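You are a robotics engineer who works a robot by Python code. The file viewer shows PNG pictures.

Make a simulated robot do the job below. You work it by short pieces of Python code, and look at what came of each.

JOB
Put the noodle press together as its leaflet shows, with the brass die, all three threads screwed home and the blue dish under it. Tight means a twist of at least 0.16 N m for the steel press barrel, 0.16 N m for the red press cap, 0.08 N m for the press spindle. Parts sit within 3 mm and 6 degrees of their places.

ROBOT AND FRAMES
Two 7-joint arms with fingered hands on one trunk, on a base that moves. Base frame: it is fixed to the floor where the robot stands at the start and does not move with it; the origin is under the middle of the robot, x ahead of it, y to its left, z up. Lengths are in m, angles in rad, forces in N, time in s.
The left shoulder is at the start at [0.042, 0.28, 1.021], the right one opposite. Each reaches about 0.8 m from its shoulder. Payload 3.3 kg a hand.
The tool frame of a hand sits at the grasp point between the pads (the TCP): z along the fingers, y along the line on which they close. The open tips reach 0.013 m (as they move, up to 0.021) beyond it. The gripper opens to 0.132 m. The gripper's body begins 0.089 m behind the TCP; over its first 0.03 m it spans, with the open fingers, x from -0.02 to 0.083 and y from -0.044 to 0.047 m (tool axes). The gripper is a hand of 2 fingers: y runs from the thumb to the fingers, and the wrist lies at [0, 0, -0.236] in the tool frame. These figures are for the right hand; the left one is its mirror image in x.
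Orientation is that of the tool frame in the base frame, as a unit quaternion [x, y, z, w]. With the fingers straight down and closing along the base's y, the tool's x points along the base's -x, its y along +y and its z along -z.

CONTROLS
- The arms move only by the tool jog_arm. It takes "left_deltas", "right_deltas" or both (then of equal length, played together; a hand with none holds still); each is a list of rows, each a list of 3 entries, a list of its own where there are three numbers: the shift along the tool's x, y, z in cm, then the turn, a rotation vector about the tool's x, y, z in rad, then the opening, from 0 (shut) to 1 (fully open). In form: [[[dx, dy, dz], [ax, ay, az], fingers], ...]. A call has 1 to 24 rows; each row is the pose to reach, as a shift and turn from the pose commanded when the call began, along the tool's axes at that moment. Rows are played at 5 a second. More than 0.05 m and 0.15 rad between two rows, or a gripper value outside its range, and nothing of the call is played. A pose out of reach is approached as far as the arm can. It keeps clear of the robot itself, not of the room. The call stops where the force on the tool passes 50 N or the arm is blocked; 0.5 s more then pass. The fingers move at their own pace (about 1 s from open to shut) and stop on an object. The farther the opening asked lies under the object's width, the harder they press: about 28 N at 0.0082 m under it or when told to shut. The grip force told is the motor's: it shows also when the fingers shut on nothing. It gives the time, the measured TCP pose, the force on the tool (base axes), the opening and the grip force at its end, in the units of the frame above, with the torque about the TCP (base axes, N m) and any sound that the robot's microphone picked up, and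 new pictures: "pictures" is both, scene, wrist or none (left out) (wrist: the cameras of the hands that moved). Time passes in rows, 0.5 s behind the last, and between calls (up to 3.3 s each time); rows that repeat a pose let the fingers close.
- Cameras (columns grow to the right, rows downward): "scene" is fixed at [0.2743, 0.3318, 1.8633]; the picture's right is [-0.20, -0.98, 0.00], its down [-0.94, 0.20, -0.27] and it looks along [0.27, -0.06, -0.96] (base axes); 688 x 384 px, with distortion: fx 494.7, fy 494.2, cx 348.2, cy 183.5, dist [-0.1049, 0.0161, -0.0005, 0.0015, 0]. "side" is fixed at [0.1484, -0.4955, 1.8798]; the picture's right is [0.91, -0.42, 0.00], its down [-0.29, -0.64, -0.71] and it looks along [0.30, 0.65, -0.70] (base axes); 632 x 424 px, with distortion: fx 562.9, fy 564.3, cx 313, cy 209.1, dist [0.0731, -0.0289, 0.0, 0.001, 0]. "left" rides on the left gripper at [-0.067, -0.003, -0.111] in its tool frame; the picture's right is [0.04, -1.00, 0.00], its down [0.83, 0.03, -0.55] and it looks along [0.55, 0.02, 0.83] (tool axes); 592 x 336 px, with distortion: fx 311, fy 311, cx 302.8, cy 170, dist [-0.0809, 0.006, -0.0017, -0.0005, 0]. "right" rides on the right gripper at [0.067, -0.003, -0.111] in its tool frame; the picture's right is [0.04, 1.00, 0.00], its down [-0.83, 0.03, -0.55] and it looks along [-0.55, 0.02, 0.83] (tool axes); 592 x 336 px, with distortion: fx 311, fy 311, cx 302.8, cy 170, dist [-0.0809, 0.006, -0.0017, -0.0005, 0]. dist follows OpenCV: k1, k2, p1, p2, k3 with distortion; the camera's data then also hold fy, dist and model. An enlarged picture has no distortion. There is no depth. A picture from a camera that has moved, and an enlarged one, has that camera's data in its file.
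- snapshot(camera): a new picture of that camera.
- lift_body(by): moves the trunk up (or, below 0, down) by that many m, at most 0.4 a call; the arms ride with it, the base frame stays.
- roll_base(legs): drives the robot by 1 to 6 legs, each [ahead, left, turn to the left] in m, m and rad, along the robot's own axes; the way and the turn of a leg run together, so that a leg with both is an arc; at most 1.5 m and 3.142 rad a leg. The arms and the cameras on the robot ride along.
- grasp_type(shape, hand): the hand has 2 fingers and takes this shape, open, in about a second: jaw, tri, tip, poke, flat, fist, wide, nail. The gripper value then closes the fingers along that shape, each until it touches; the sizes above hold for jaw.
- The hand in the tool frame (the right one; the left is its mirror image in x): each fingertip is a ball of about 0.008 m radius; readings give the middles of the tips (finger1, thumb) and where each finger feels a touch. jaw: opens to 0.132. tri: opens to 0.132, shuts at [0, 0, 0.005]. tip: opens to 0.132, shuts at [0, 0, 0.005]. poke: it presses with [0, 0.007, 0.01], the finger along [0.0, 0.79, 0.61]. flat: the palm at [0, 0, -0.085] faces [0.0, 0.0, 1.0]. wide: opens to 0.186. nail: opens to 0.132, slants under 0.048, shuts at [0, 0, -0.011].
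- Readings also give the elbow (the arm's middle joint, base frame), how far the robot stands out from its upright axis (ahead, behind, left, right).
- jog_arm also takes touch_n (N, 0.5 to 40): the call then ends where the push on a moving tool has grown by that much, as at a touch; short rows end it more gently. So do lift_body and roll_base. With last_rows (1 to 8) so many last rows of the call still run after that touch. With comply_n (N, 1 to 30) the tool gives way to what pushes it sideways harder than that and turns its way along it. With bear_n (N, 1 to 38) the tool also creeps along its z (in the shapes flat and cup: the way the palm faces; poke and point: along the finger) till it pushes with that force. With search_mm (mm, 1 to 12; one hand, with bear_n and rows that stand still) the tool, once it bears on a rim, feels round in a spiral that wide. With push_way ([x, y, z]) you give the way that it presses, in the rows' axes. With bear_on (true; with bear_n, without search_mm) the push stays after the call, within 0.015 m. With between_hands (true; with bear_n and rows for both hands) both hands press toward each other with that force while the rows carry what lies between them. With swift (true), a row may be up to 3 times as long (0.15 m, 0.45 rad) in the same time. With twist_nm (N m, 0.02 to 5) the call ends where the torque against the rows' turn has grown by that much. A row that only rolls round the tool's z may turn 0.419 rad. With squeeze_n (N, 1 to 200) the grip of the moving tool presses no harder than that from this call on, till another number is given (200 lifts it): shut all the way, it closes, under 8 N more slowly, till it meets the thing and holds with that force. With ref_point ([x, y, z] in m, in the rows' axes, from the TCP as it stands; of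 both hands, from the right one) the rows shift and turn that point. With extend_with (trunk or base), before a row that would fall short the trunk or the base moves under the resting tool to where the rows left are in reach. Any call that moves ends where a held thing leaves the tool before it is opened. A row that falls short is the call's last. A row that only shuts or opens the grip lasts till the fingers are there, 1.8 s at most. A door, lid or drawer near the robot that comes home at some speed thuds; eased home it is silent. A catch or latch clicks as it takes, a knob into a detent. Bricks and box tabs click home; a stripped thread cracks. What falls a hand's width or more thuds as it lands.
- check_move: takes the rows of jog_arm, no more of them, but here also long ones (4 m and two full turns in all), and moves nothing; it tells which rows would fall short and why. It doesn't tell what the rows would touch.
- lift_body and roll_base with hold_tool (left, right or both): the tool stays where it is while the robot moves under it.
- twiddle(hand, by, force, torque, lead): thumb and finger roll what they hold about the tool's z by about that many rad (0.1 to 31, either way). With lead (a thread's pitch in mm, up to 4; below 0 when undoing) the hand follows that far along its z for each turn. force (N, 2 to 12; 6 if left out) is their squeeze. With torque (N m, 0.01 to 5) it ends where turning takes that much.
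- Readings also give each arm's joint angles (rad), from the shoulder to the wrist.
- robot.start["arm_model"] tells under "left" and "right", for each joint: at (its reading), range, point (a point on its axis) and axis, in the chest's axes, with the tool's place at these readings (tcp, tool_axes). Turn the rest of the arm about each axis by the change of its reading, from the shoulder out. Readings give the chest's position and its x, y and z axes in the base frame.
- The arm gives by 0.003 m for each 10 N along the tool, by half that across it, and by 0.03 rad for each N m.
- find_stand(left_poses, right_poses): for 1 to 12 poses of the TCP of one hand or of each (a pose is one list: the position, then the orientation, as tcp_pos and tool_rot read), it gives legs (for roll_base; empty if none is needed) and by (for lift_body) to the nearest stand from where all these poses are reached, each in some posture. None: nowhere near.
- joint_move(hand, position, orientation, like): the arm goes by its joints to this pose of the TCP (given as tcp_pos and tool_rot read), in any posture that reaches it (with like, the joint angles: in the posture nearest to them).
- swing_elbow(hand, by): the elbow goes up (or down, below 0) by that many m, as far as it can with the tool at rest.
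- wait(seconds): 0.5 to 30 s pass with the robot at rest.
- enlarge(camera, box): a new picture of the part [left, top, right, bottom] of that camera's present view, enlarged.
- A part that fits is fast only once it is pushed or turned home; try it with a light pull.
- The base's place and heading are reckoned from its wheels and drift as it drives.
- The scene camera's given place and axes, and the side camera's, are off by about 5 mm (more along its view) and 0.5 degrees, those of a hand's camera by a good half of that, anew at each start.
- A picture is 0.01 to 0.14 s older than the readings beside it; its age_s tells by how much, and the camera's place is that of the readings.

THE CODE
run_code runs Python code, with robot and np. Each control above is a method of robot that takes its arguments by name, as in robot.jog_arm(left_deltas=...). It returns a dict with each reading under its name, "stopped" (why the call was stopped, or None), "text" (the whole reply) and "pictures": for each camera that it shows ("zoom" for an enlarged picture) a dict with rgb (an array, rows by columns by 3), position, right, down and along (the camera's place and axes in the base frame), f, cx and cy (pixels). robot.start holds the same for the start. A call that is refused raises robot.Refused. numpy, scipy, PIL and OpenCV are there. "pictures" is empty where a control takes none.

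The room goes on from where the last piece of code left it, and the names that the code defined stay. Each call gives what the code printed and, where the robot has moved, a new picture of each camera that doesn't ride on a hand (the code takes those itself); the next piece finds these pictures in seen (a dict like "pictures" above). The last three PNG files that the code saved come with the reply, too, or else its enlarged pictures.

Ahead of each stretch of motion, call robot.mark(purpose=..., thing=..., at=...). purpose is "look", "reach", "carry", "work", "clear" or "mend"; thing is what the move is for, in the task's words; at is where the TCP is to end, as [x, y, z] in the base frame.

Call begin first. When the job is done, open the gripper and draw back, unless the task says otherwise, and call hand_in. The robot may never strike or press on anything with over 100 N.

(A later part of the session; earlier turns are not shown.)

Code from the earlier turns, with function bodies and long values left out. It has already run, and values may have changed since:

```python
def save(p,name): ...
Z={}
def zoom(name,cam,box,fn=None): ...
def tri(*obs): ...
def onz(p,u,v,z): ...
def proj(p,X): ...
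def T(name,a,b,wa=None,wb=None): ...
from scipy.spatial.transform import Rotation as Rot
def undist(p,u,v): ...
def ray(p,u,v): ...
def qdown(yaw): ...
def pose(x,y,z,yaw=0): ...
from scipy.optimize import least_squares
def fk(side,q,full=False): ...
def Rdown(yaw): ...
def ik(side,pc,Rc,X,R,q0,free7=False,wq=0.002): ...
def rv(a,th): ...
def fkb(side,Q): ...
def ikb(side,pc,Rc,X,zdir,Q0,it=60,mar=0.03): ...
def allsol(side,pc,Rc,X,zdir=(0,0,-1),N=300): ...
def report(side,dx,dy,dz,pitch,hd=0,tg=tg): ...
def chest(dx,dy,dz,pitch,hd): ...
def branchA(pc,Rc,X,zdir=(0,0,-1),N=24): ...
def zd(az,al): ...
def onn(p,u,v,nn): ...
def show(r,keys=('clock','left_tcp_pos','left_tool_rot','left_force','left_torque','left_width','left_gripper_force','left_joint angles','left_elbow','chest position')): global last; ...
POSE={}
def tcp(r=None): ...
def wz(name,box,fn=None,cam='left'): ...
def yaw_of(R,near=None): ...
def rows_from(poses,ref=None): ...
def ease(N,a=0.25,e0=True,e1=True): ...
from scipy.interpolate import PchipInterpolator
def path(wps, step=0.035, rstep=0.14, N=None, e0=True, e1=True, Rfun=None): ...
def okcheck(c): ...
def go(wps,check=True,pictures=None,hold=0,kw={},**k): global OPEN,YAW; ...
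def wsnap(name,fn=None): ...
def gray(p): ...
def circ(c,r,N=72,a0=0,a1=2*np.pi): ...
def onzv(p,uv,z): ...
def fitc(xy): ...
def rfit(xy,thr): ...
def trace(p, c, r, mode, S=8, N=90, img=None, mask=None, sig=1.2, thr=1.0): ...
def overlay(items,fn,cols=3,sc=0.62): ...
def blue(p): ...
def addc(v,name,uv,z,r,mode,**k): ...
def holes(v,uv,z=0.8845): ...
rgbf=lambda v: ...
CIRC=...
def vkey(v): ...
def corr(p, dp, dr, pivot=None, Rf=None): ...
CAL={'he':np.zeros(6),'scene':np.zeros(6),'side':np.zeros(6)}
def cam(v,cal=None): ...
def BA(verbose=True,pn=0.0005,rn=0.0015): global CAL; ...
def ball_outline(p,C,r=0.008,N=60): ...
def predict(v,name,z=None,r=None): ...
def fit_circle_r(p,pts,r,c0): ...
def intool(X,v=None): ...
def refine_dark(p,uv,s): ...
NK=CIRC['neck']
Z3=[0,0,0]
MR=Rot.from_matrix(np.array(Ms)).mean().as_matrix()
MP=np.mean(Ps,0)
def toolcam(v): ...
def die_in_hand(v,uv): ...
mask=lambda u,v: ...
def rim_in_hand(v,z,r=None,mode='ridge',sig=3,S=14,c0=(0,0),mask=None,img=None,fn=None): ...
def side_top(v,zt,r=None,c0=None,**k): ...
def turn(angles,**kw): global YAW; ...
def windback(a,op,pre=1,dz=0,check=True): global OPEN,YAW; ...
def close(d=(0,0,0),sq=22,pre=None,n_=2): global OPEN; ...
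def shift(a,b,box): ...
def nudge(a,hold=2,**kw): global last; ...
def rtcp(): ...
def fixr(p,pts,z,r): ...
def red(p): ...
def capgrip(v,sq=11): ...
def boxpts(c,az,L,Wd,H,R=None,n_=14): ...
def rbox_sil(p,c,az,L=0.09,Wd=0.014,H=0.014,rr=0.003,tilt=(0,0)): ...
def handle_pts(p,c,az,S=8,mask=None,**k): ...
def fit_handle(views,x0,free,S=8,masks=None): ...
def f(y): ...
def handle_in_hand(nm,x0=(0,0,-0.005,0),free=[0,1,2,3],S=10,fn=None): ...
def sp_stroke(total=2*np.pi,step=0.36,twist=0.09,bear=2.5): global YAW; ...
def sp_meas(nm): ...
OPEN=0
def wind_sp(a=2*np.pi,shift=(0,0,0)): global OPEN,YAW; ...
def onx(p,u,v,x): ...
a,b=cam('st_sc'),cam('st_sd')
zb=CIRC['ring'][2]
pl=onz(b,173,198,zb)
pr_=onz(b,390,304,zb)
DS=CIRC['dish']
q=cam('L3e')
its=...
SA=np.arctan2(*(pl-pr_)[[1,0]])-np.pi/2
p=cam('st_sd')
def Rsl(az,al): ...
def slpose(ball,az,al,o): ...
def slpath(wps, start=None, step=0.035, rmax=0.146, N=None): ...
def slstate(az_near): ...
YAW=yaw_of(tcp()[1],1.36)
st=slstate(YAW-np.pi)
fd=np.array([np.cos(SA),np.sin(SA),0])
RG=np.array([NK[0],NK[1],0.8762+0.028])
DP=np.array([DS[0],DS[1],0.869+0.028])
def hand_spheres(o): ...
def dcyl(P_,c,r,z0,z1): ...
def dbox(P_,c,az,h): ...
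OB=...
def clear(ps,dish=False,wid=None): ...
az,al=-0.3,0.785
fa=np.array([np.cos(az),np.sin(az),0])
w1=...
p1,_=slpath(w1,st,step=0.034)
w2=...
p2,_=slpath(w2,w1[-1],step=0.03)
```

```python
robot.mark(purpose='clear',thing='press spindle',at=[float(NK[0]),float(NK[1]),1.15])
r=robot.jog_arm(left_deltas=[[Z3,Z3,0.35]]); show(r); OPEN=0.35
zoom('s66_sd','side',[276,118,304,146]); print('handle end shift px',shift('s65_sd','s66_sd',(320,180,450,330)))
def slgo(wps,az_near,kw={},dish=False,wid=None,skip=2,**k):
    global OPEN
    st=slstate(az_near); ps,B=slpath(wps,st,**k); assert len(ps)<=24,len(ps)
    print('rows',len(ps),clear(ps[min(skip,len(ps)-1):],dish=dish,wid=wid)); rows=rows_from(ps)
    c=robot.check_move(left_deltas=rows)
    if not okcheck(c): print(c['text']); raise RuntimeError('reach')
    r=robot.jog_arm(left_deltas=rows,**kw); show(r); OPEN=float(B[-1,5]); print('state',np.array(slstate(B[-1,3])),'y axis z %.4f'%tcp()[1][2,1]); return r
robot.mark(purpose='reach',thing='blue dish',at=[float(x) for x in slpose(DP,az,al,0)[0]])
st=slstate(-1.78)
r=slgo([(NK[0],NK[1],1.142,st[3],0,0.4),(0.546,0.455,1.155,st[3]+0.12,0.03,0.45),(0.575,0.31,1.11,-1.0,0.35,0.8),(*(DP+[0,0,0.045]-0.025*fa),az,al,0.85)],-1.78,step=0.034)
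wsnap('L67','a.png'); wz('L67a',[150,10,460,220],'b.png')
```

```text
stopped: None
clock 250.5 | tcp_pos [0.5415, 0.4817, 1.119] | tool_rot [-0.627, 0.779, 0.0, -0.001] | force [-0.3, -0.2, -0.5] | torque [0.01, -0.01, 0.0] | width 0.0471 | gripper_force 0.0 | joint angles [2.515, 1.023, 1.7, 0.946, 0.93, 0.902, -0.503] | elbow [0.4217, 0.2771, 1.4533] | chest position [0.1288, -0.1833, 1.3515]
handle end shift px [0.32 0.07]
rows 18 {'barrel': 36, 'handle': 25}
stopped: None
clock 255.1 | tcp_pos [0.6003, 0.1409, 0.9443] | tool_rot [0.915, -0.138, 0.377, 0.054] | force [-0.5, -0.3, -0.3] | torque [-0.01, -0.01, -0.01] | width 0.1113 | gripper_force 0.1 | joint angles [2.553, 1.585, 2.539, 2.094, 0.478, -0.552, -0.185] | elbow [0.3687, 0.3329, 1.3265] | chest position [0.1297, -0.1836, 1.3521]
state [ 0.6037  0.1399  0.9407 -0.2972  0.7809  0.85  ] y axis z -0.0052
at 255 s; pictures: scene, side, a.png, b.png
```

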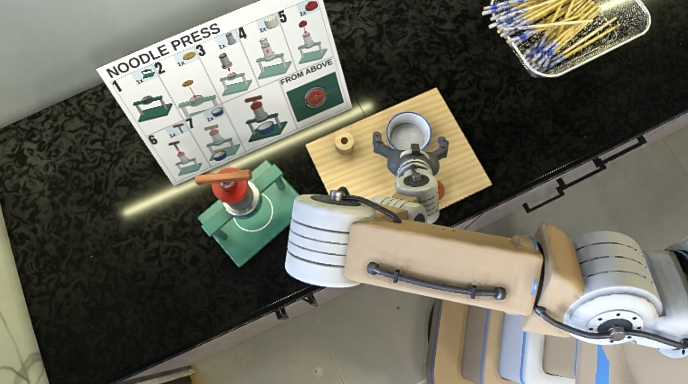

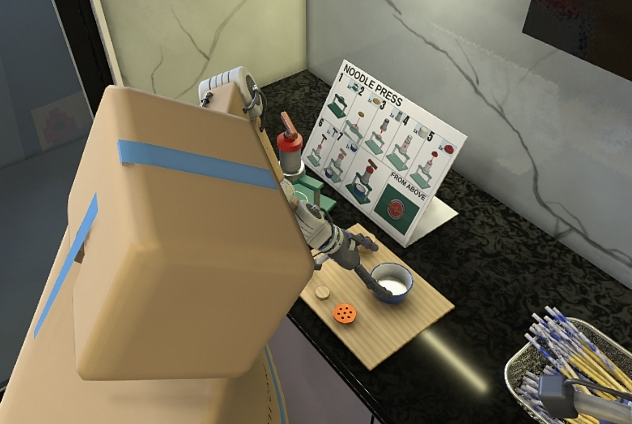

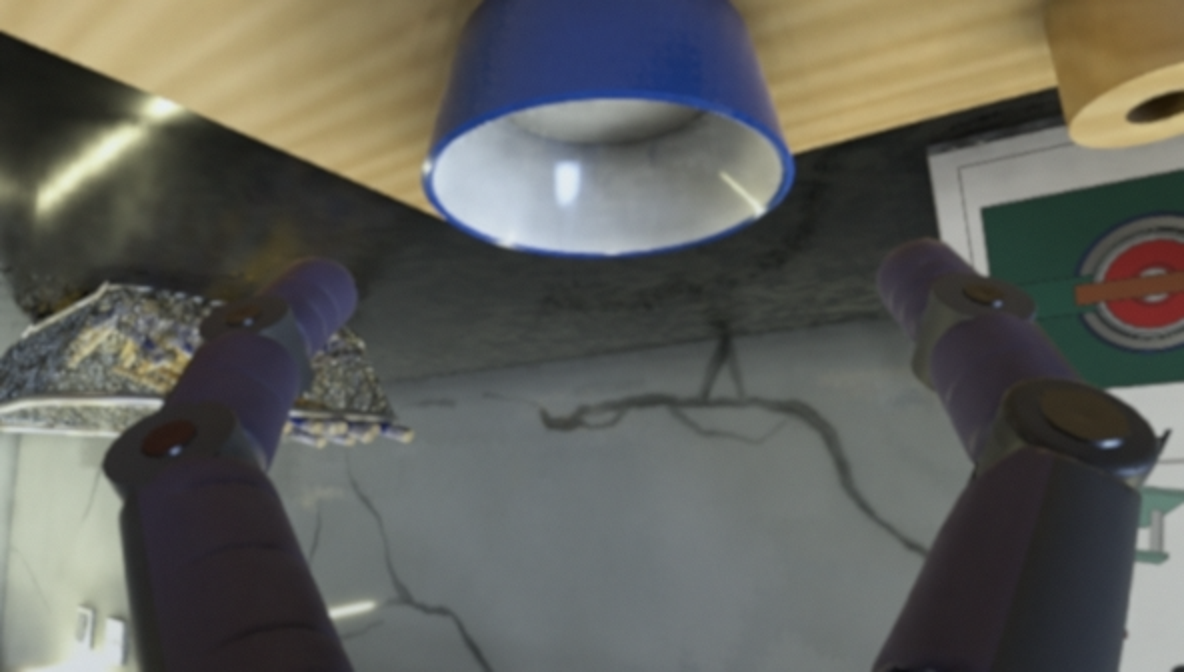

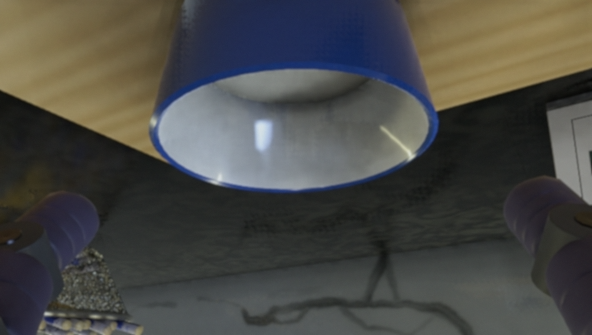

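```python
def levelcam(v):
    p=dict(Z[v]); he=CAL['he']; tp,tR=POSE[v]; Rm=tR@Rot.from_rotvec(he[3:]).as_matrix()@MR
    p['position']=tR@(MP+he[:3]-[0,0.0003,0.005]); p['right'],p['down'],p['along']=Rm.T; return p   # origin: middle of the fingertips
p=levelcam('L67a'); ball=np.array(slstate(az)[:3]); c0=np.array(DS[:3])-ball; print('expected',c0)
lum=lambda p:p['rgb'][:,:,0].astype(float)
pts,c,r_=trace(p,c0,0.0442,'out',img=lum(p),S=10,N=120,thr=2.5); print(len(pts),c,r_)
c2,e=fit_circle_r(p,pts,r_,c); print(c2,e)
overlay([(p,[pts,proj(p,circ(c0-[0,0,0.001],0.047,90))])],'a.png',cols=1,sc=1.4)
```

```text
expected [ 0.0242 -0.0075 -0.0319]
112 [ 0.0237 -0.0083 -0.0319] 0.04458261920147512
[ 0.0237 -0.0083 -0.0319] 0.00023781178485837904
at 255 s; pictures: a.png
```

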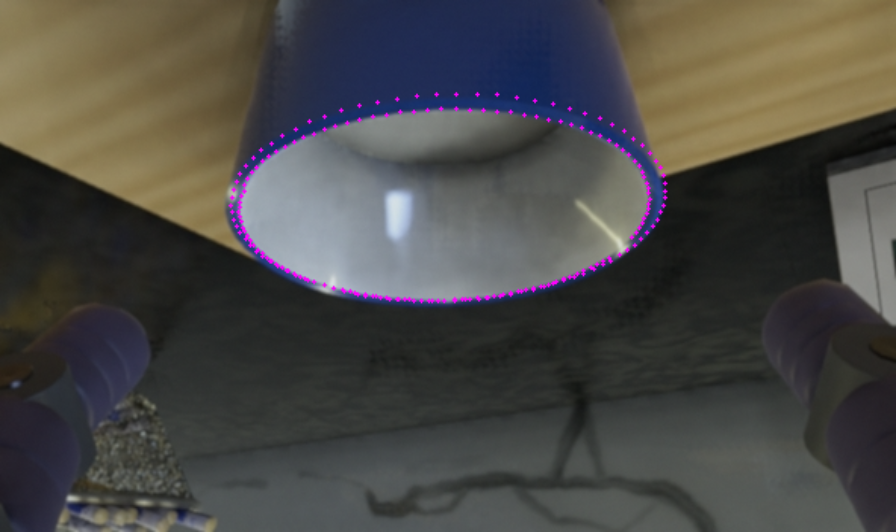

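```python
tb=ball+c+[0,0,-0.012]
r=slgo([(*tb,az,al,0.78)],az,step=0.016,skip=0)
wz('L68a',[130,40,480,260],'a.png'); zoom('s68_sc','scene',[368,100,452,170],'b.png')
p=levelcam('L68a'); overlay([(p,[proj(p,circ([0,0,0.012],0.047,90)),proj(p,circ([0,0,-0.028],0.0385,90))])],'c.png',cols=1,sc=1.4)
```

```text
rows 4 {'holder': 39, 'orange': 30, 'board': 20}
stopped: None
clock 256.4 | tcp_pos [0.625, 0.1331, 0.8999] | tool_rot [0.913, -0.136, 0.379, 0.059] | force [0.4, -0.1, 0.3] | torque [0.01, -0.02, 0.02] | width 0.0996 | gripper_force 0.1 | joint angles [2.77, 1.824, 2.508, 1.895, 0.281, -0.476, -0.257] | elbow [0.3446, 0.3257, 1.2599] | chest position [0.1284, -0.1833, 1.3508]
state [ 0.6284  0.132   0.8964 -0.2977  0.7876  0.78  ] y axis z 0.0046
at 256 s; pictures: scene, side, a.png, b.png, c.png
```

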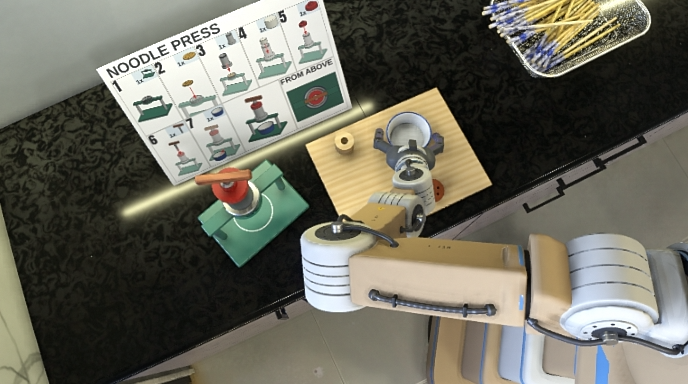

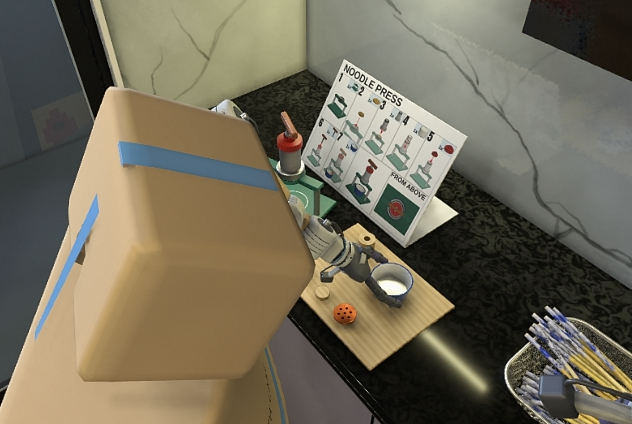

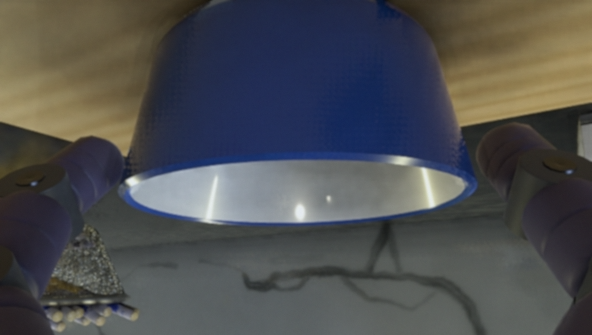

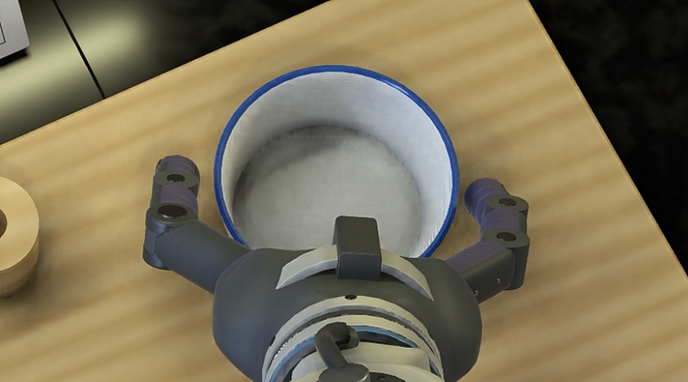

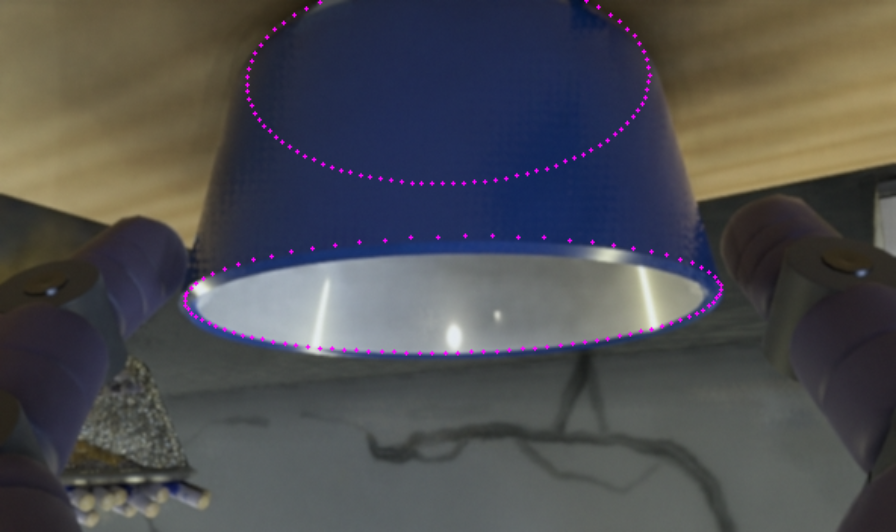

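```python
r=close((0,0,0),sq=12,pre=0.72,n_=3); print(r['left_fingertips'])
wz('L69a',[130,30,480,260],'a.png')
robot.mark(purpose='carry',thing='blue dish',at=[float(x) for x in slpose(RG,SA,al,0)[0]])
s0=slstate(az)
r=slgo([(s0[0],s0[1],s0[2]+0.03,s0[3],s0[4],0)],az,step=0.01,skip=0); print(r.get('left_touch'),r['left_fingertips'])
wz('L70a',[130,30,480,260],'b.png')
def dish_in_hand(v,fn=None):
    p=levelcam(v); pts,c,r_=trace(p,[0,0,0.012],0.0446,'out',img=lum(p),S=10,N=160,thr=3.0)
    def model(x,rr,dz,N=400):
        R=Rot.from_rotvec([x[3],x[4],0]).as_matrix(); return proj(p,x[:3]+circ([0,0,dz],rr,N)@R.T)
    from scipy.spatial import cKDTree
    # inner edge, traced afresh around the first fit
    def f(x): return cKDTree(model(x,0.0446,0,3000)).query(pts)[0]
    s=least_squares(f,[*c,0,0],x_scale=1e-3,loss='soft_l1',diff_step=None); x=s.x
    print(v,len(pts),'rim centre mm',x[:3]*1e3,'tilt deg',np.degrees(x[3:]),'rms %.2f'%np.sqrt((s.fun**2).mean()))
    if fn: overlay([(p,[pts,model(x,0.0385,-0.04,90)])],fn,cols=1,sc=1.2)
    return x
x=dish_in_hand('L68a'); x=dish_in_hand('L69a'); x=dish_in_hand('L70a','c.png')
```

```text
stopped: None
clock 258.2 | tcp_pos [0.6247, 0.1332, 0.8999] | tool_rot [0.913, -0.135, 0.38, 0.058] | force [0.2, 0.0, 0.0] | torque [-0.01, 0.0, -0.02] | width 0.0809 | gripper_force 11.8 | joint angles [2.77, 1.822, 2.508, 1.895, 0.281, -0.478, -0.257] | elbow [0.3446, 0.3257, 1.2599] | chest position [0.1284, -0.1833, 1.3507]
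touch [[-0.0008, 0.0422, 0.005], [0.0003, -0.046, 0.0028]] mean [-0.18, 0.1, 0.26]
[[-0.0001, 0.0472, 0.0055], [-0.0003, -0.0518, 0.0052]]
rows 4 {'orange': 34, 'board': 25}
stopped: None
clock 259.4 | tcp_pos [0.6255, 0.1339, 0.9305] | tool_rot [0.914, -0.136, 0.379, 0.054] | force [0.2, -0.2, -0.5] | torque [0.02, 0.0, -0.02] | width 0.0809 | gripper_force 12.8 | joint angles [2.735, 1.693, 2.515, 2.005, 0.304, -0.534, -0.176] | elbow [0.3609, 0.3311, 1.2981] | chest position [0.1285, -0.1833, 1.3508]
state [ 0.6289  0.1329  0.927  -0.2936  0.7855  0.    ] y axis z -0.0044
[[-0.0001, 0.0435, 0.0031], [0.0011, -0.0459, 0.0032]] [[-0.0002, 0.048, 0.0049], [0.0007, -0.0512, 0.0048]]
L68a 139 rim centre mm [-0.1988 -0.2623 12.8465] tilt deg [0.1244 0.4608] rms 0.52
L69a 147 rim centre mm [ 0.4391  1.935  12.9251] tilt deg [0.0803 0.3297] rms 0.63
L70a 138 rim centre mm [ 1.8277  1.2298 12.8024] tilt deg [0.2464 0.0209] rms 0.75
at 259 s; pictures: scene, side, a.png, b.png, c.png
```

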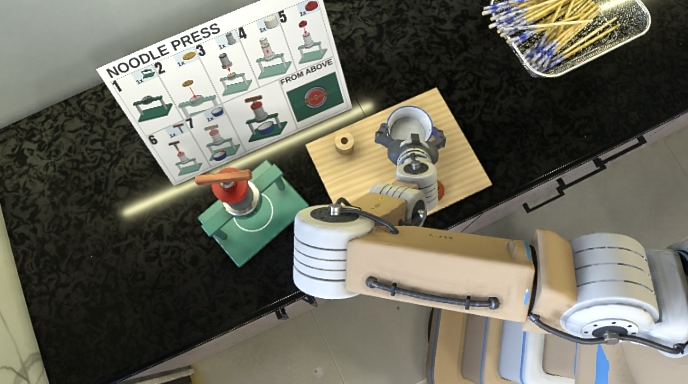

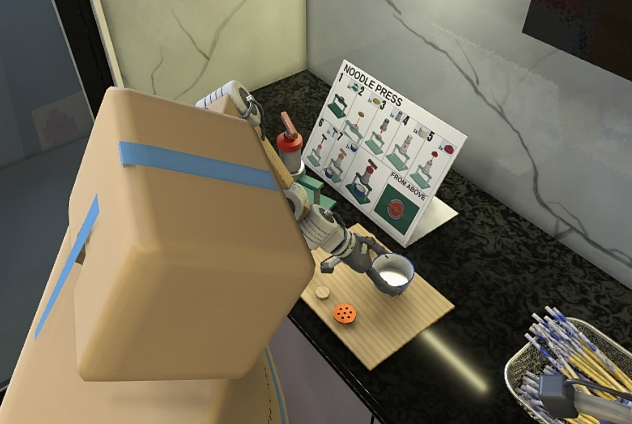

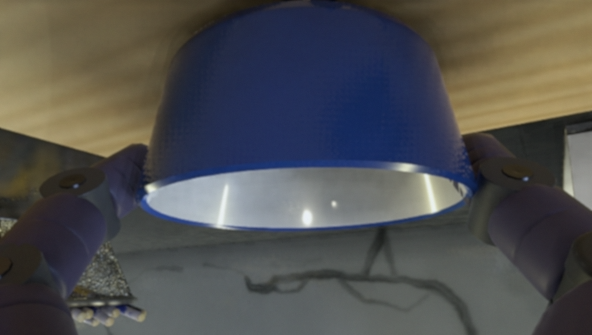

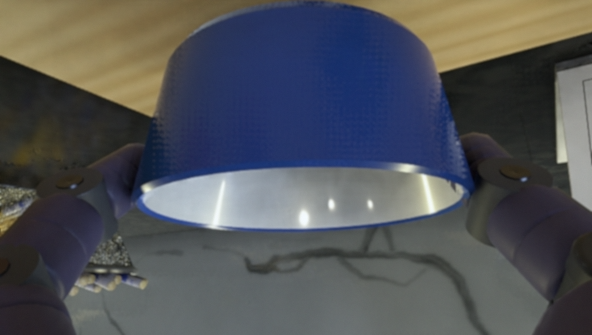

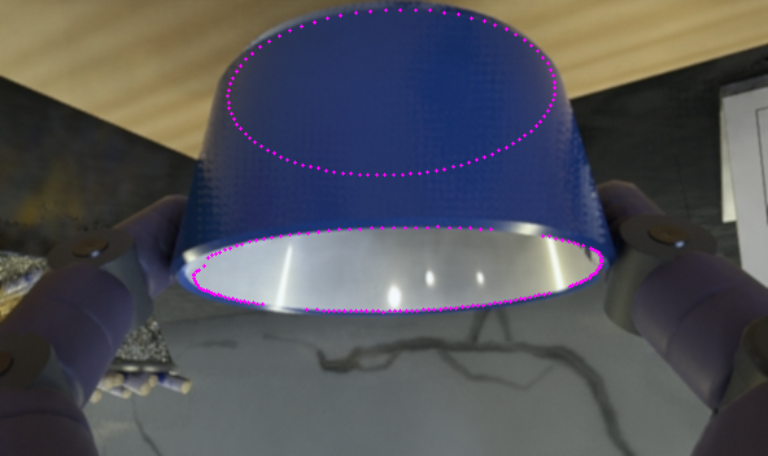

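```python
r=slgo([(0.575,0.19,0.955,-0.08,al,0),(0.475,0.315,0.945,0.33,al,0),(*(RG-fd*0.132+[0,0,0.02]),SA,al,0),(*(RG-fd*0.06+[0,0,0.012]),SA,al,0)],az,step=0.028,dish=True,wid=0.645,skip=0)
print(r.get('left_touch'),r['left_fingertips'])
wsnap('L71','a.png'); wz('L71a',[130,30,480,260]); x=dish_in_hand('L71a')
zoom('s71_sc','scene',[190,150,330,290],'b.png')
```

```text
rows 16 {'postL': 45, 'postR': 44, 'boss': 37, 'bridge': 38, 'base': 12, 'holder': 49, 'steel': 32, 'board': 19}
stopped: None
clock 263.2 | tcp_pos [0.4856, 0.4481, 0.9208] | tool_rot [0.892, 0.24, 0.369, -0.099] | force [-0.3, -0.5, -1.3] | torque [0.01, 0.02, 0.0] | width 0.0808 | gripper_force 11.8 | joint angles [2.332, 1.52, 2.019, 1.663, 0.93, -0.639, 0.716] | elbow [0.3638, 0.3339, 1.3364] | chest position [0.1277, -0.1822, 1.3509]
state [0.4887 0.4499 0.9173 0.5255 0.7843 0.    ] y axis z 0.0005
[[-0.0004, 0.0434, 0.0043], [0.0012, -0.0446, 0.0027]] [[-0.0002, 0.048, 0.0049], [0.0007, -0.0512, 0.0048]]
L71a 143 rim centre mm [-1.0171  0.6771 13.135 ] tilt deg [0.2533 0.0121] rms 0.70
at 263 s; pictures: scene, side, a.png, b.png
```

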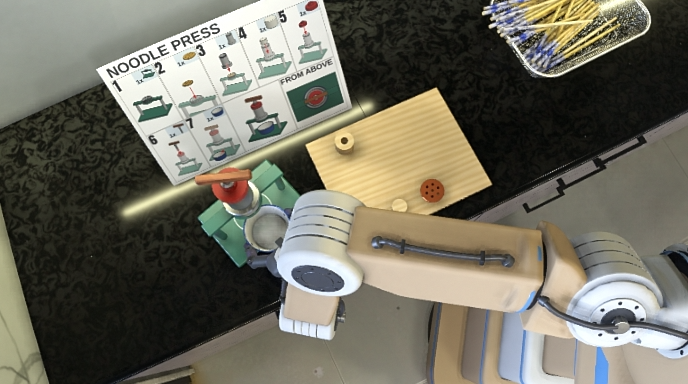

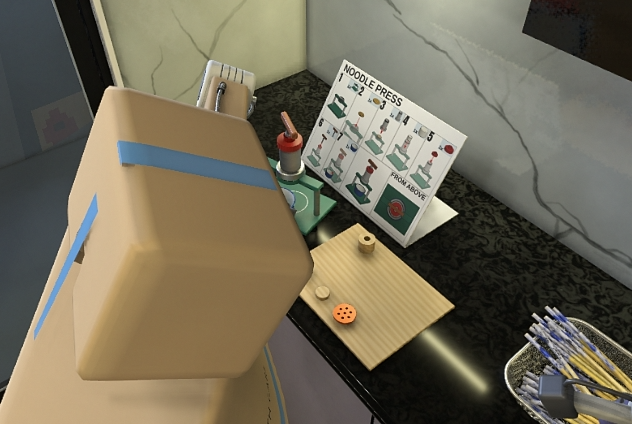

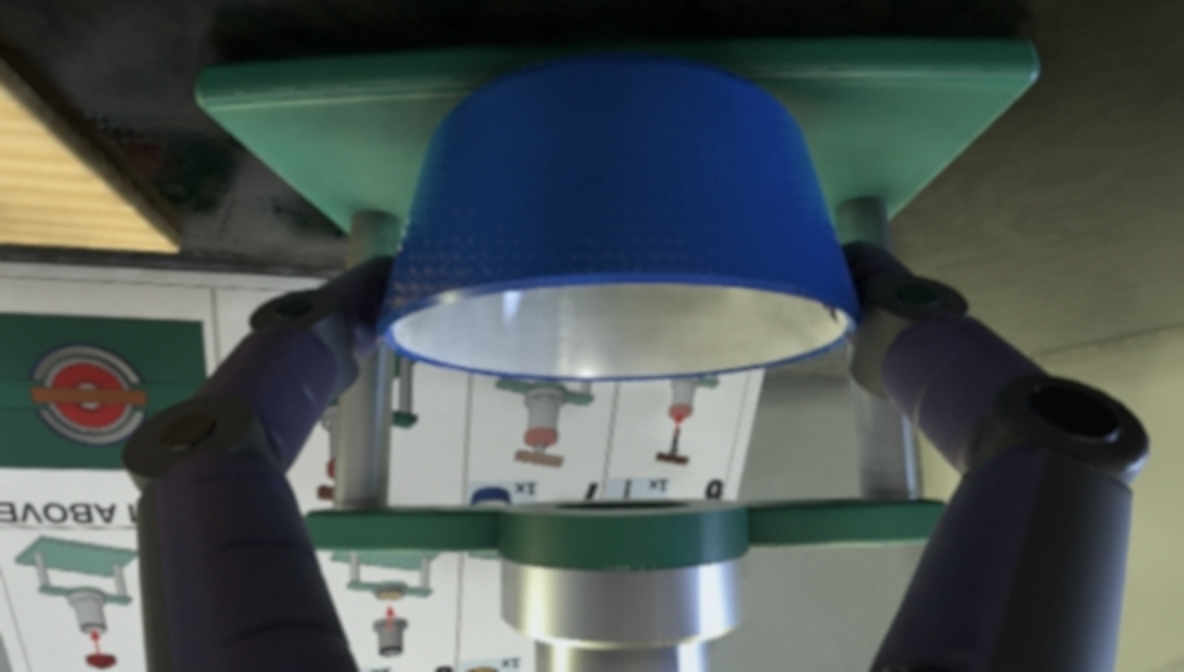

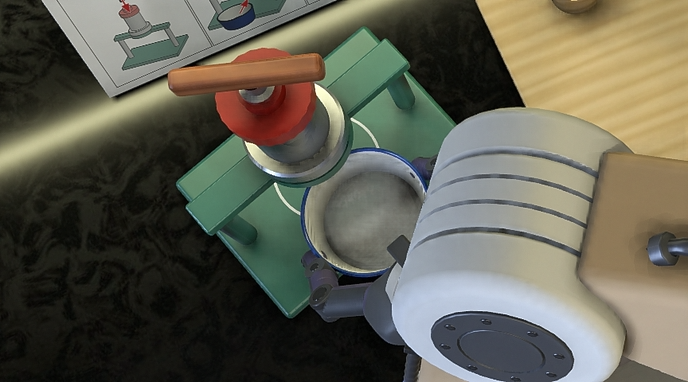

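```python
lt=np.array([-fd[1],fd[0],0])
p=zoom('s71b_sc','scene',[225,185,305,265]); p=cam('s71b_sc'); s_=np.array(slstate(SA)[:3])
pts,c,r_=trace(p,s_+[0,0,0.0125],DS[3],'ridge',img=blue(p),sig=1.8,S=10,N=120); print(len(pts),c,r_,'to ring: fwd %.4f left %.4f'%((RG-c)@fd,(RG-c)@lt))
pts2,c2,r2=trace(p,CIRC['ring'][:3],CIRC['ring'][3],'ridge',S=5,N=200); print(len(pts2),c2,r2)
its=[(p,[pts,pts2])]
wz('L71b',[140,80,480,335]); q=levelcam('L71b'); o=-s_
its.append((q,[proj(q,circ([x[0]+o[0],x[1]+o[1],z+o[2]],0.0077,24)) for x in (RG+lt*0.0783,RG-lt*0.0783) for z in (0.8762,0.93,0.9665)]+[proj(q,circ([NK[0]+o[0],NK[1]+o[1],z+o[2]],rr,60)) for z,rr in ((0.9665,0.036),(0.9935,0.0348))]))
overlay(its,'a.png',cols=2,sc=1.25)
```

```text
74 [0.4879 0.4504 0.9298] 0.044905613898632034 to ring: fwd 0.0605 left -0.0004
97 [0.5412 0.4811 0.8762] 0.040845447858708764
at 263 s; pictures: a.png
```

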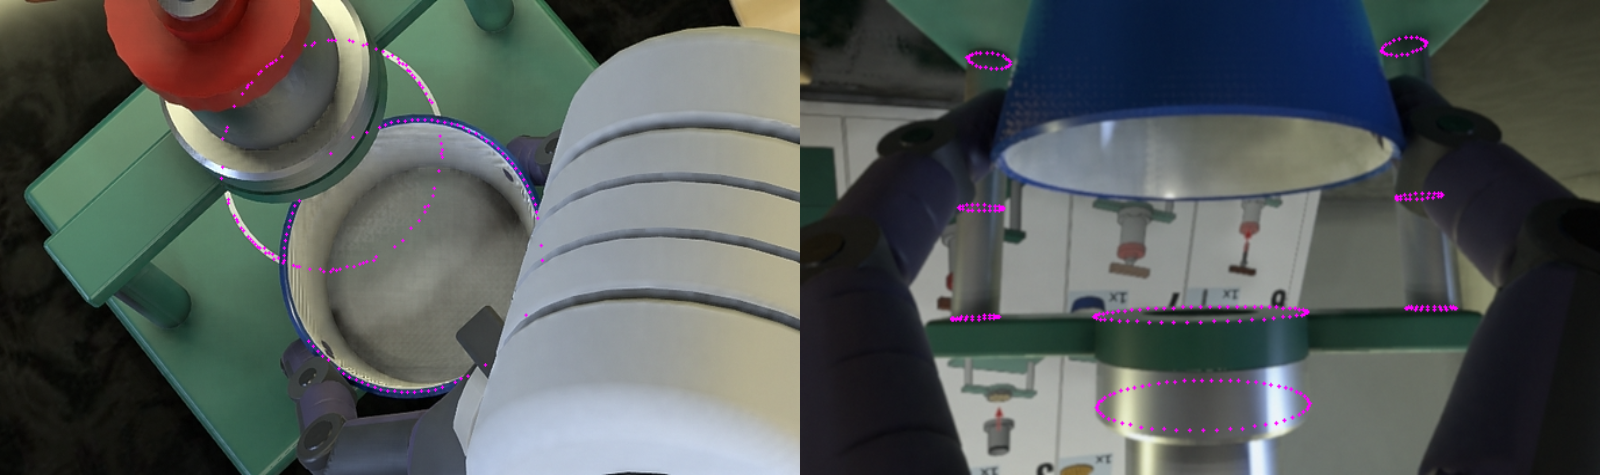

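```python
tb=s_+fd*0.0605+lt*(-0.0004); tb[2]=s_[2]-0.008
r=slgo([(*tb,SA,al,0)],SA,step=0.009,dish=True,wid=0.62,skip=0,kw=dict(touch_n=4))
print(r.get('left_touch'),r['left_fingertips'])
wz('L72a',[130,30,480,260]); x=dish_in_hand('L72a'); wsnap('L72','b.png')
def dish_vs_ring(nm,zr,fn):
    zoom(nm+'_sc','scene',[215,175,295,250]); zoom(nm+'_sd','side',[268,165,328,222]); its=[]; out=[]
    for v in (nm+'_sc',nm+'_sd'):
        p=cam(v); I=blue(p)
        def mk(u,w): 
            u,w=int(round(u)),int(round(w)); return I[max(0,w-7):w+8,max(0,u-7):u+8].max()>35
        pts,c,r_=trace(p,[NK[0],NK[1],zr],DS[3],'ridge',img=I,sig=1.8,S=10,N=200,mask=mk)
        s=least_squares(lambda c_:np.linalg.norm(onzv(p,pts,zr)[:,:2]-c_,axis=1)-DS[3],c[:2],x_scale=1e-3,loss='soft_l1',f_scale=3e-4); c=np.r_[s.x,zr]
        print(v,len(pts),c,'r %.4f'%r_,'to ring mm: fwd %.1f left %.1f'%(1e3*(RG-c)@fd,1e3*(RG-c)@lt)); its.append((p,[pts,proj(p,circ([NK[0],NK[1],zr],0.0485,40))])); out.append(c)
    overlay(its,fn,cols=2,sc=1.2); return out
s_=np.array(slstate(SA)[:3]); o=dish_vs_ring('s72',s_[2]+0.0125,'a.png')
```

```text
rows 7 {'postL': 8, 'postR': 6, 'boss': 21, 'barrel': 27, 'bridge': 20, 'base': 5, 'board': 12}
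stopped: None
clock 266.1 | tcp_pos [0.5388, 0.4788, 0.9093] | tool_rot [0.893, 0.24, 0.368, -0.097] | force [0.5, -0.2, 0.1] | torque [0.01, 0.0, 0.0] | width 0.0808 | gripper_force 12.0 | joint angles [2.429, 1.541, 2.129, 1.45, 0.642, -0.489, 0.866] | elbow [0.3586, 0.3362, 1.3308] | chest position [0.128, -0.1821, 1.3509]
state [0.5419 0.4805 0.9057 0.5237 0.7809 0.    ] y axis z 0.0034
[[-0.0005, 0.0427, 0.0037], [0.0009, -0.0449, 0.0028]] [[-0.0002, 0.048, 0.0049], [0.0007, -0.0512, 0.0048]]
L72a 139 rim centre mm [-1.2125  0.4154 13.156 ] tilt deg [0.0388 0.212 ] rms 0.76
s72_sc 72 [0.542  0.4809 0.9182] r 0.0447 to ring mm: fwd -1.6 left 0.4
s72_sd 36 [0.5407 0.4812 0.9182] r 0.0471 to ring mm: fwd -0.6 left -0.5
at 266 s; pictures: scene, side, b.png, a.png
```

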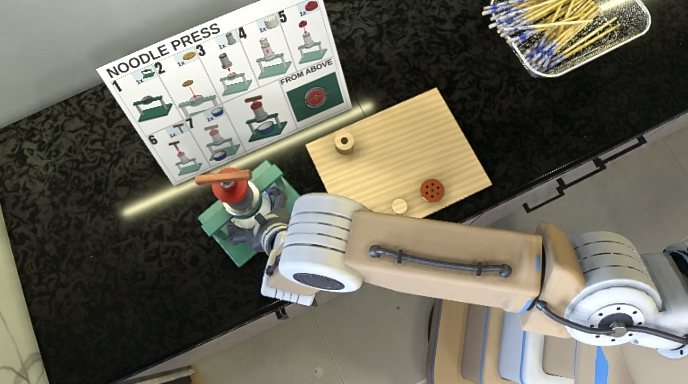

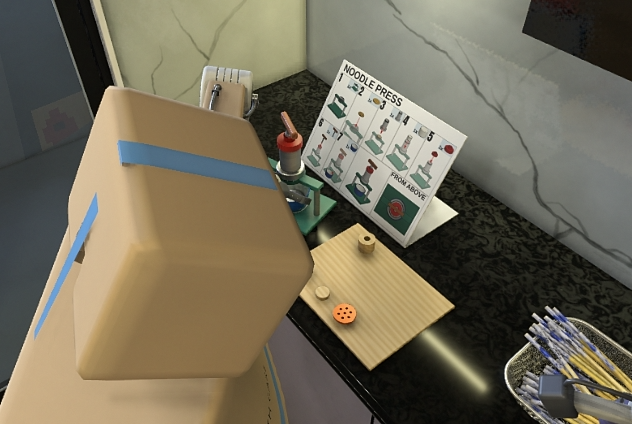

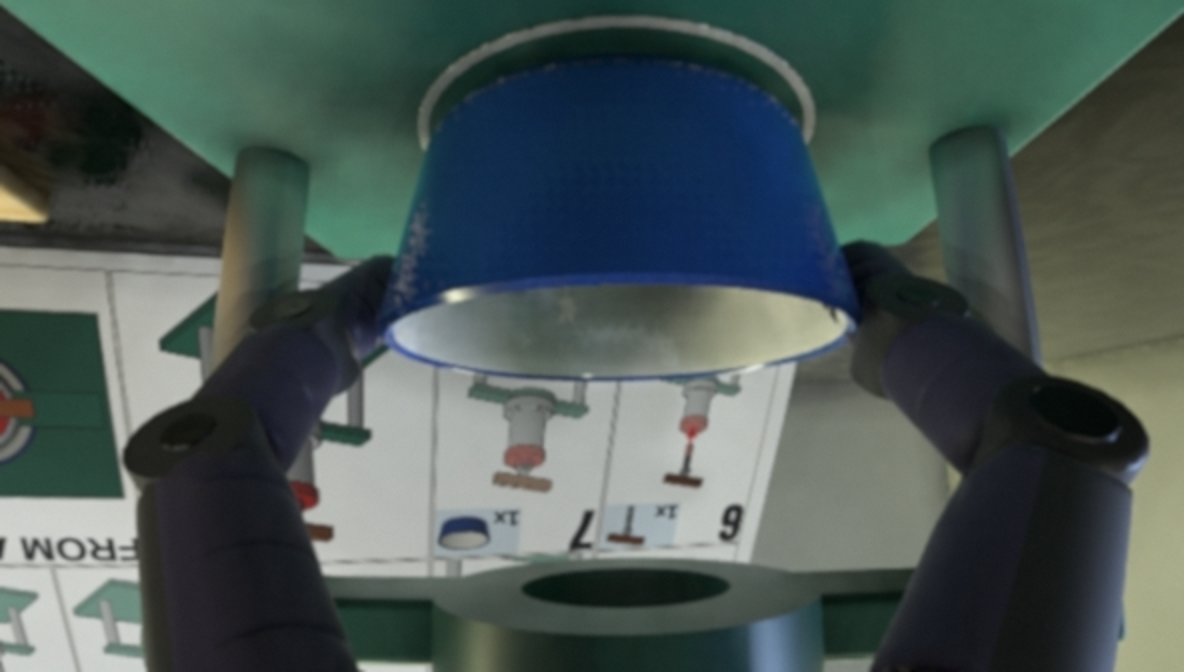

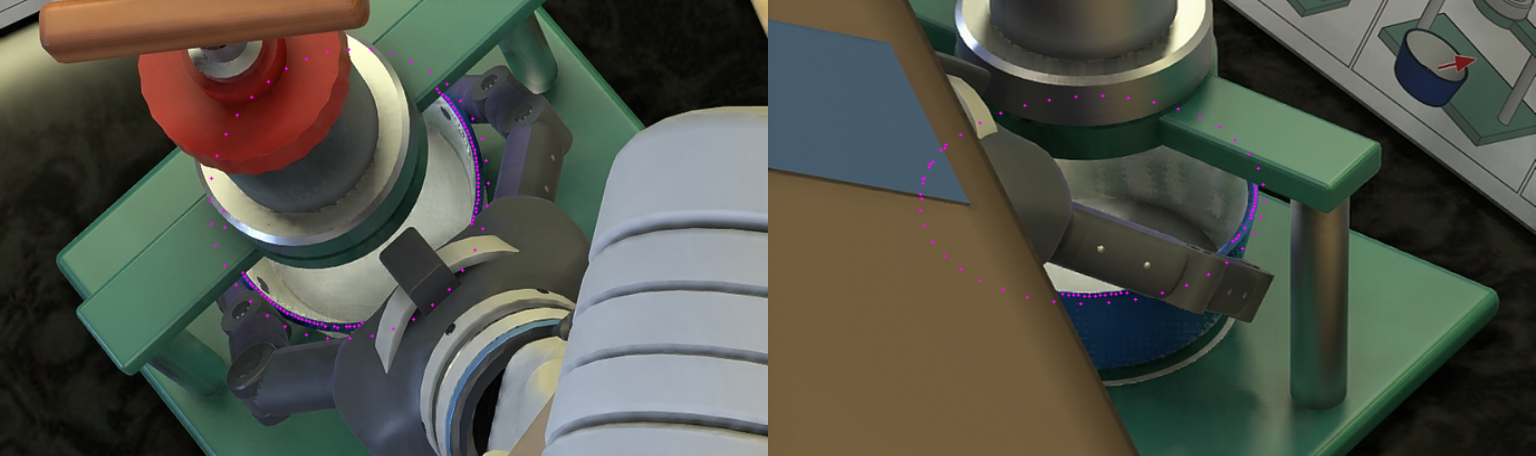

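```python
wz('L72r',[190,0,430,120]); q=levelcam('L72r'); c0=np.array([0,0,0.8762-s_[2]-0.001])
def ring_in_hand(v,c0,fn=None):
    q=levelcam(v); fr=lambda u,w: (onz(q,u,w,c0[2])-c0)@fd<-0.002
    pts,c,r_=trace(q,c0,CIRC['ring'][3],'ridge',img=lum(q),sig=3,S=20,N=160,mask=fr,thr=2.5); c2,e=fit_circle_r(q,pts,CIRC['ring'][3],c)
    print(v,len(pts),'ring mm',c2*1e3,'rms',e*1e3)
    if fn: overlay([(q,[pts])],fn,cols=1,sc=1.2)
    return c2
cr=ring_in_hand('L72r',c0,'a.png'); d=cr-x[:3]; print('ring - dish: fwd %.1f left %.1f, gap %.1f'%(1e3*d@fd,1e3*d@lt,1e3*(-d[2]-0.040)))
```

```text
L72r 79 ring mm [ -2.2388  -0.566  -30.5321] rms 0.14927995872153563
ring - dish: fwd -1.4 left -0.3, gap 3.7
at 266 s; pictures: a.png
```

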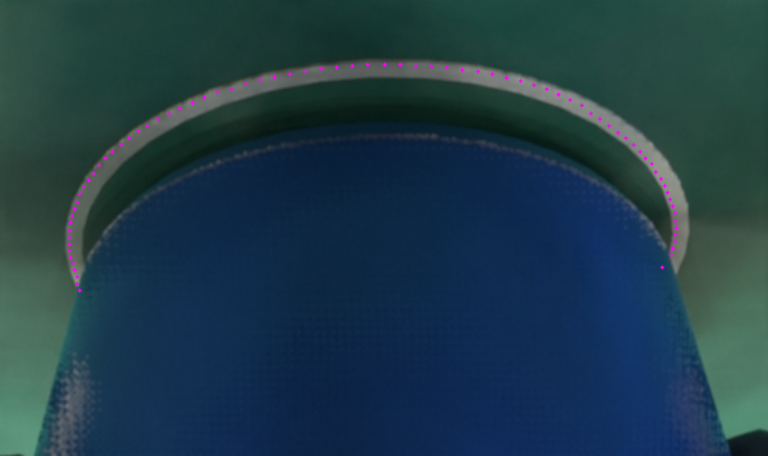

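```python
R_=tcp()[1]
rows=[[[float(v) for v in R_.T@(-0.11*fd*min(1,z/0.15)-0.02*lt-np.array([0,0,z]))],Z3,0.0] for z in (0.1,0.2,0.3,0.38,0.46,0.54,0.62)]
r=robot.jog_arm(left_deltas=rows,touch_n=2.0); show(r)
wz('L73a',[130,30,480,260]); x=dish_in_hand('L73a'); wz('L73r',[190,0,430,120],'a.png'); cr=ring_in_hand('L73r',cr+[0.001,0,0.0037]); d=cr-x[:3]; print('ring - dish: fwd %.1f left %.1f, gap %.1f'%(1e3*d@fd,1e3*d@lt,1e3*(-d[2]-0.040)))
```

```text
stopped: stopped in row 7 (left hand): the force on the tool changed by as much as was asked; the commanded pose now lies on the row's line, as far along as the tool got
clock 268.2 | tcp_pos [0.5374, 0.4774, 0.9061] | tool_rot [0.893, 0.24, 0.368, -0.097] | force [-0.7, 0.4, -0.4] | torque [-0.01, 0.01, -0.02] | width 0.0807 | gripper_force 12.3 | joint angles [2.436, 1.557, 2.136, 1.44, 0.635, -0.485, 0.853] | elbow [0.3581, 0.3365, 1.3268] | chest position [0.1277, -0.1823, 1.351]
L73a 132 rim centre mm [-1.0617  0.5627 13.1924] tilt deg [-0.1602  0.3967] rms 0.48
L73r 75 ring mm [ -3.2269  -0.3946 -24.9993] rms 0.13502184589430857
ring - dish: fwd -2.4 left 0.3, gap -1.8
at 268 s; pictures: scene, side, a.png
```

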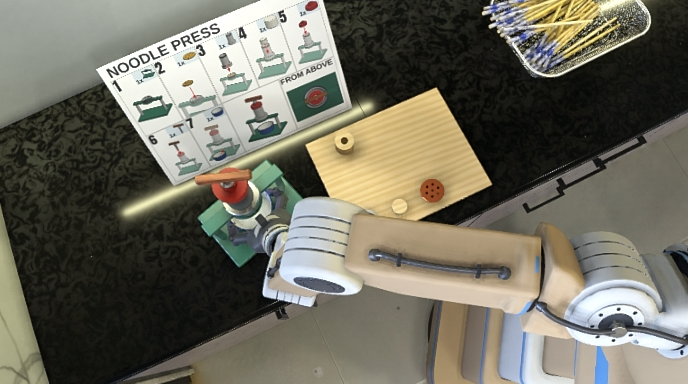

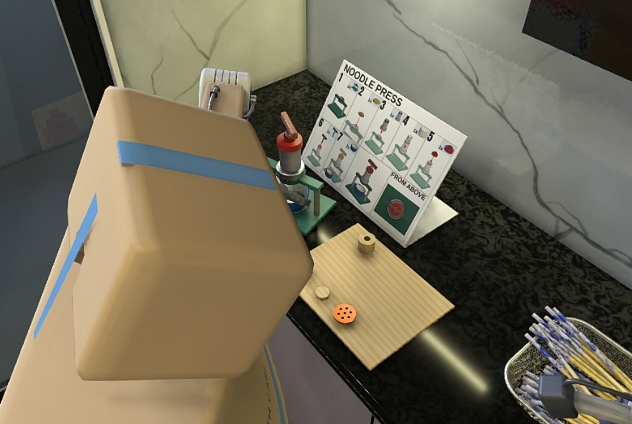

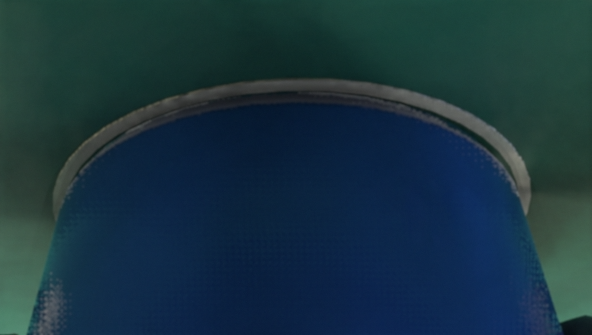

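```python
o=dish_vs_ring('s73',0.8762+0.0398,'a.png')
q=levelcam('L73r'); zr=x[2]-0.040
pts,c,r_=trace(q,[x[0],x[1],zr],CIRC['ring'][3],'ridge',img=lum(q),sig=3,S=12,N=160,mask=lambda u,w:(onz(q,u,w,zr)-[0,0,zr])@fd<-0.008,thr=2.5)
s=least_squares(lambda c_:np.linalg.norm(onzv(q,pts,zr)[:,:2]-c_,axis=1)-CIRC['ring'][3],c[:2],x_scale=1e-3); d=np.r_[s.x,0]-[x[0],x[1],0]; print('hand camera: ring - dish fwd %.1f left %.1f'%(1e3*d@fd,1e3*d@lt))
```

```text
s73_sc 77 [0.5406 0.4801 0.916 ] r 0.0447 to ring mm: fwd 0.0 left 0.4
s73_sd 42 [0.5393 0.4793 0.916 ] r 0.0467 to ring mm: fwd 1.5 left 0.5
hand camera: ring - dish fwd -0.3 left 0.3
at 268 s; pictures: a.png
```

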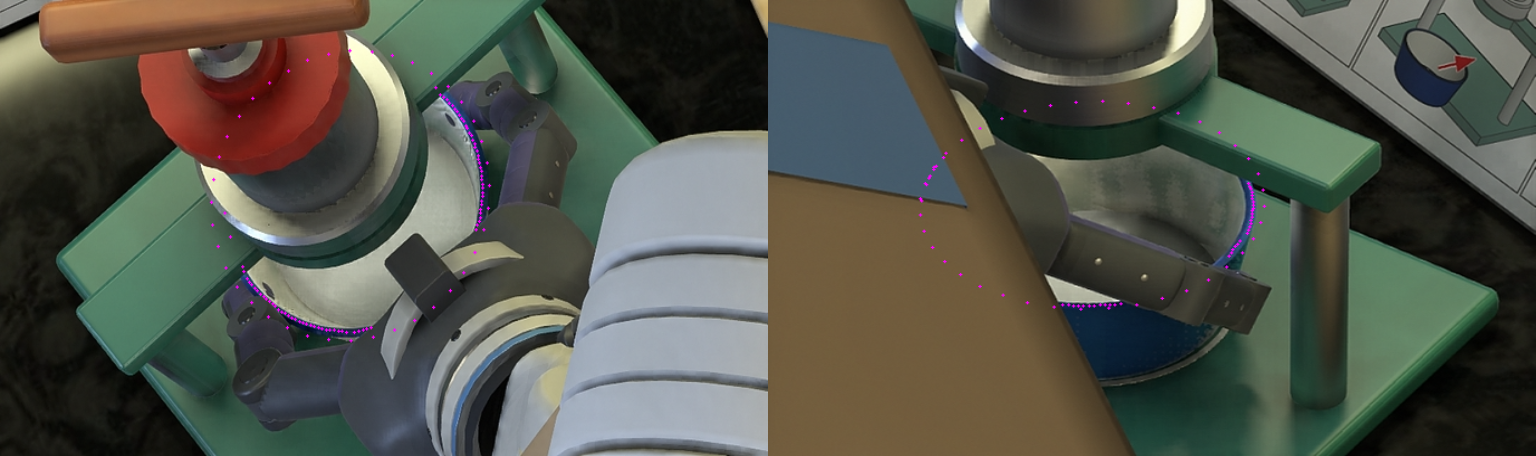

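```python
s_=np.array(slstate(SA)[:3]); end=s_-fd*0.135+[0,0,0.07]
robot.mark(purpose='clear',thing='blue dish',at=[float(v) for v in slpose(end,SA,al,0)[0]])
r=robot.jog_arm(left_deltas=[[Z3,Z3,0.725]]); show(r); OPEN=0.725; print(r.get('left_touch'),r['left_fingertips'])
assert not r.get('left_touch')
st=slstate(SA); s_=np.array(st[:3])
r=slgo([(*(s_-fd*0.03),st[3],st[4],0.735),(*(s_-fd*0.075+[0,0,0.012]),st[3],st[4],0.8),(*end,st[3],st[4],0.9)],SA,step=0.02,skip=0)
o=dish_vs_ring('s74',0.8762+0.0398,'a.png'); wsnap('L74','b.png'); zoom('fin_sc','scene',[185,140,325,280],'c.png')
```

```text
stopped: None
clock 269.3 | tcp_pos [0.5375, 0.4774, 0.906] | tool_rot [0.893, 0.24, 0.368, -0.097] | force [0.3, 0.3, 0.1] | torque [0.0, 0.0, 0.0] | width 0.0959 | gripper_force 0.1 | joint angles [2.436, 1.557, 2.136, 1.44, 0.635, -0.487, 0.853] | elbow [0.3581, 0.3365, 1.3268] | chest position [0.1278, -0.1823, 1.351]
None [[0.0, 0.0555, 0.0052], [-0.0007, -0.0572, 0.005]]
rows 9 {'postL': 10, 'postR': 7, 'boss': 31, 'barrel': 37, 'bridge': 31, 'base': 18, 'board': 25}
stopped: None
clock 271.6 | tcp_pos [0.4206, 0.4095, 0.9745] | tool_rot [0.893, 0.237, 0.37, -0.099] | force [-0.1, -0.9, -0.7] | torque [-0.01, 0.0, 0.02] | width 0.1182 | gripper_force 0.1 | joint angles [2.569, 1.51, 1.48, 1.99, 1.478, -0.67, 0.302] | elbow [0.353, 0.3392, 1.3442] | chest position [0.1279, -0.1824, 1.3517]
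state [0.4237 0.4113 0.971  0.5194 0.786  0.9   ] y axis z -0.0014
s74_sc 103 [0.5394 0.48   0.916 ] r 0.0448 to ring mm: fwd 1.1 left -0.1
s74_sd 64 [0.5394 0.4794 0.916 ] r 0.0460 to ring mm: fwd 1.4 left 0.4
at 272 s; pictures: scene, side, a.png, b.png, c.png
```

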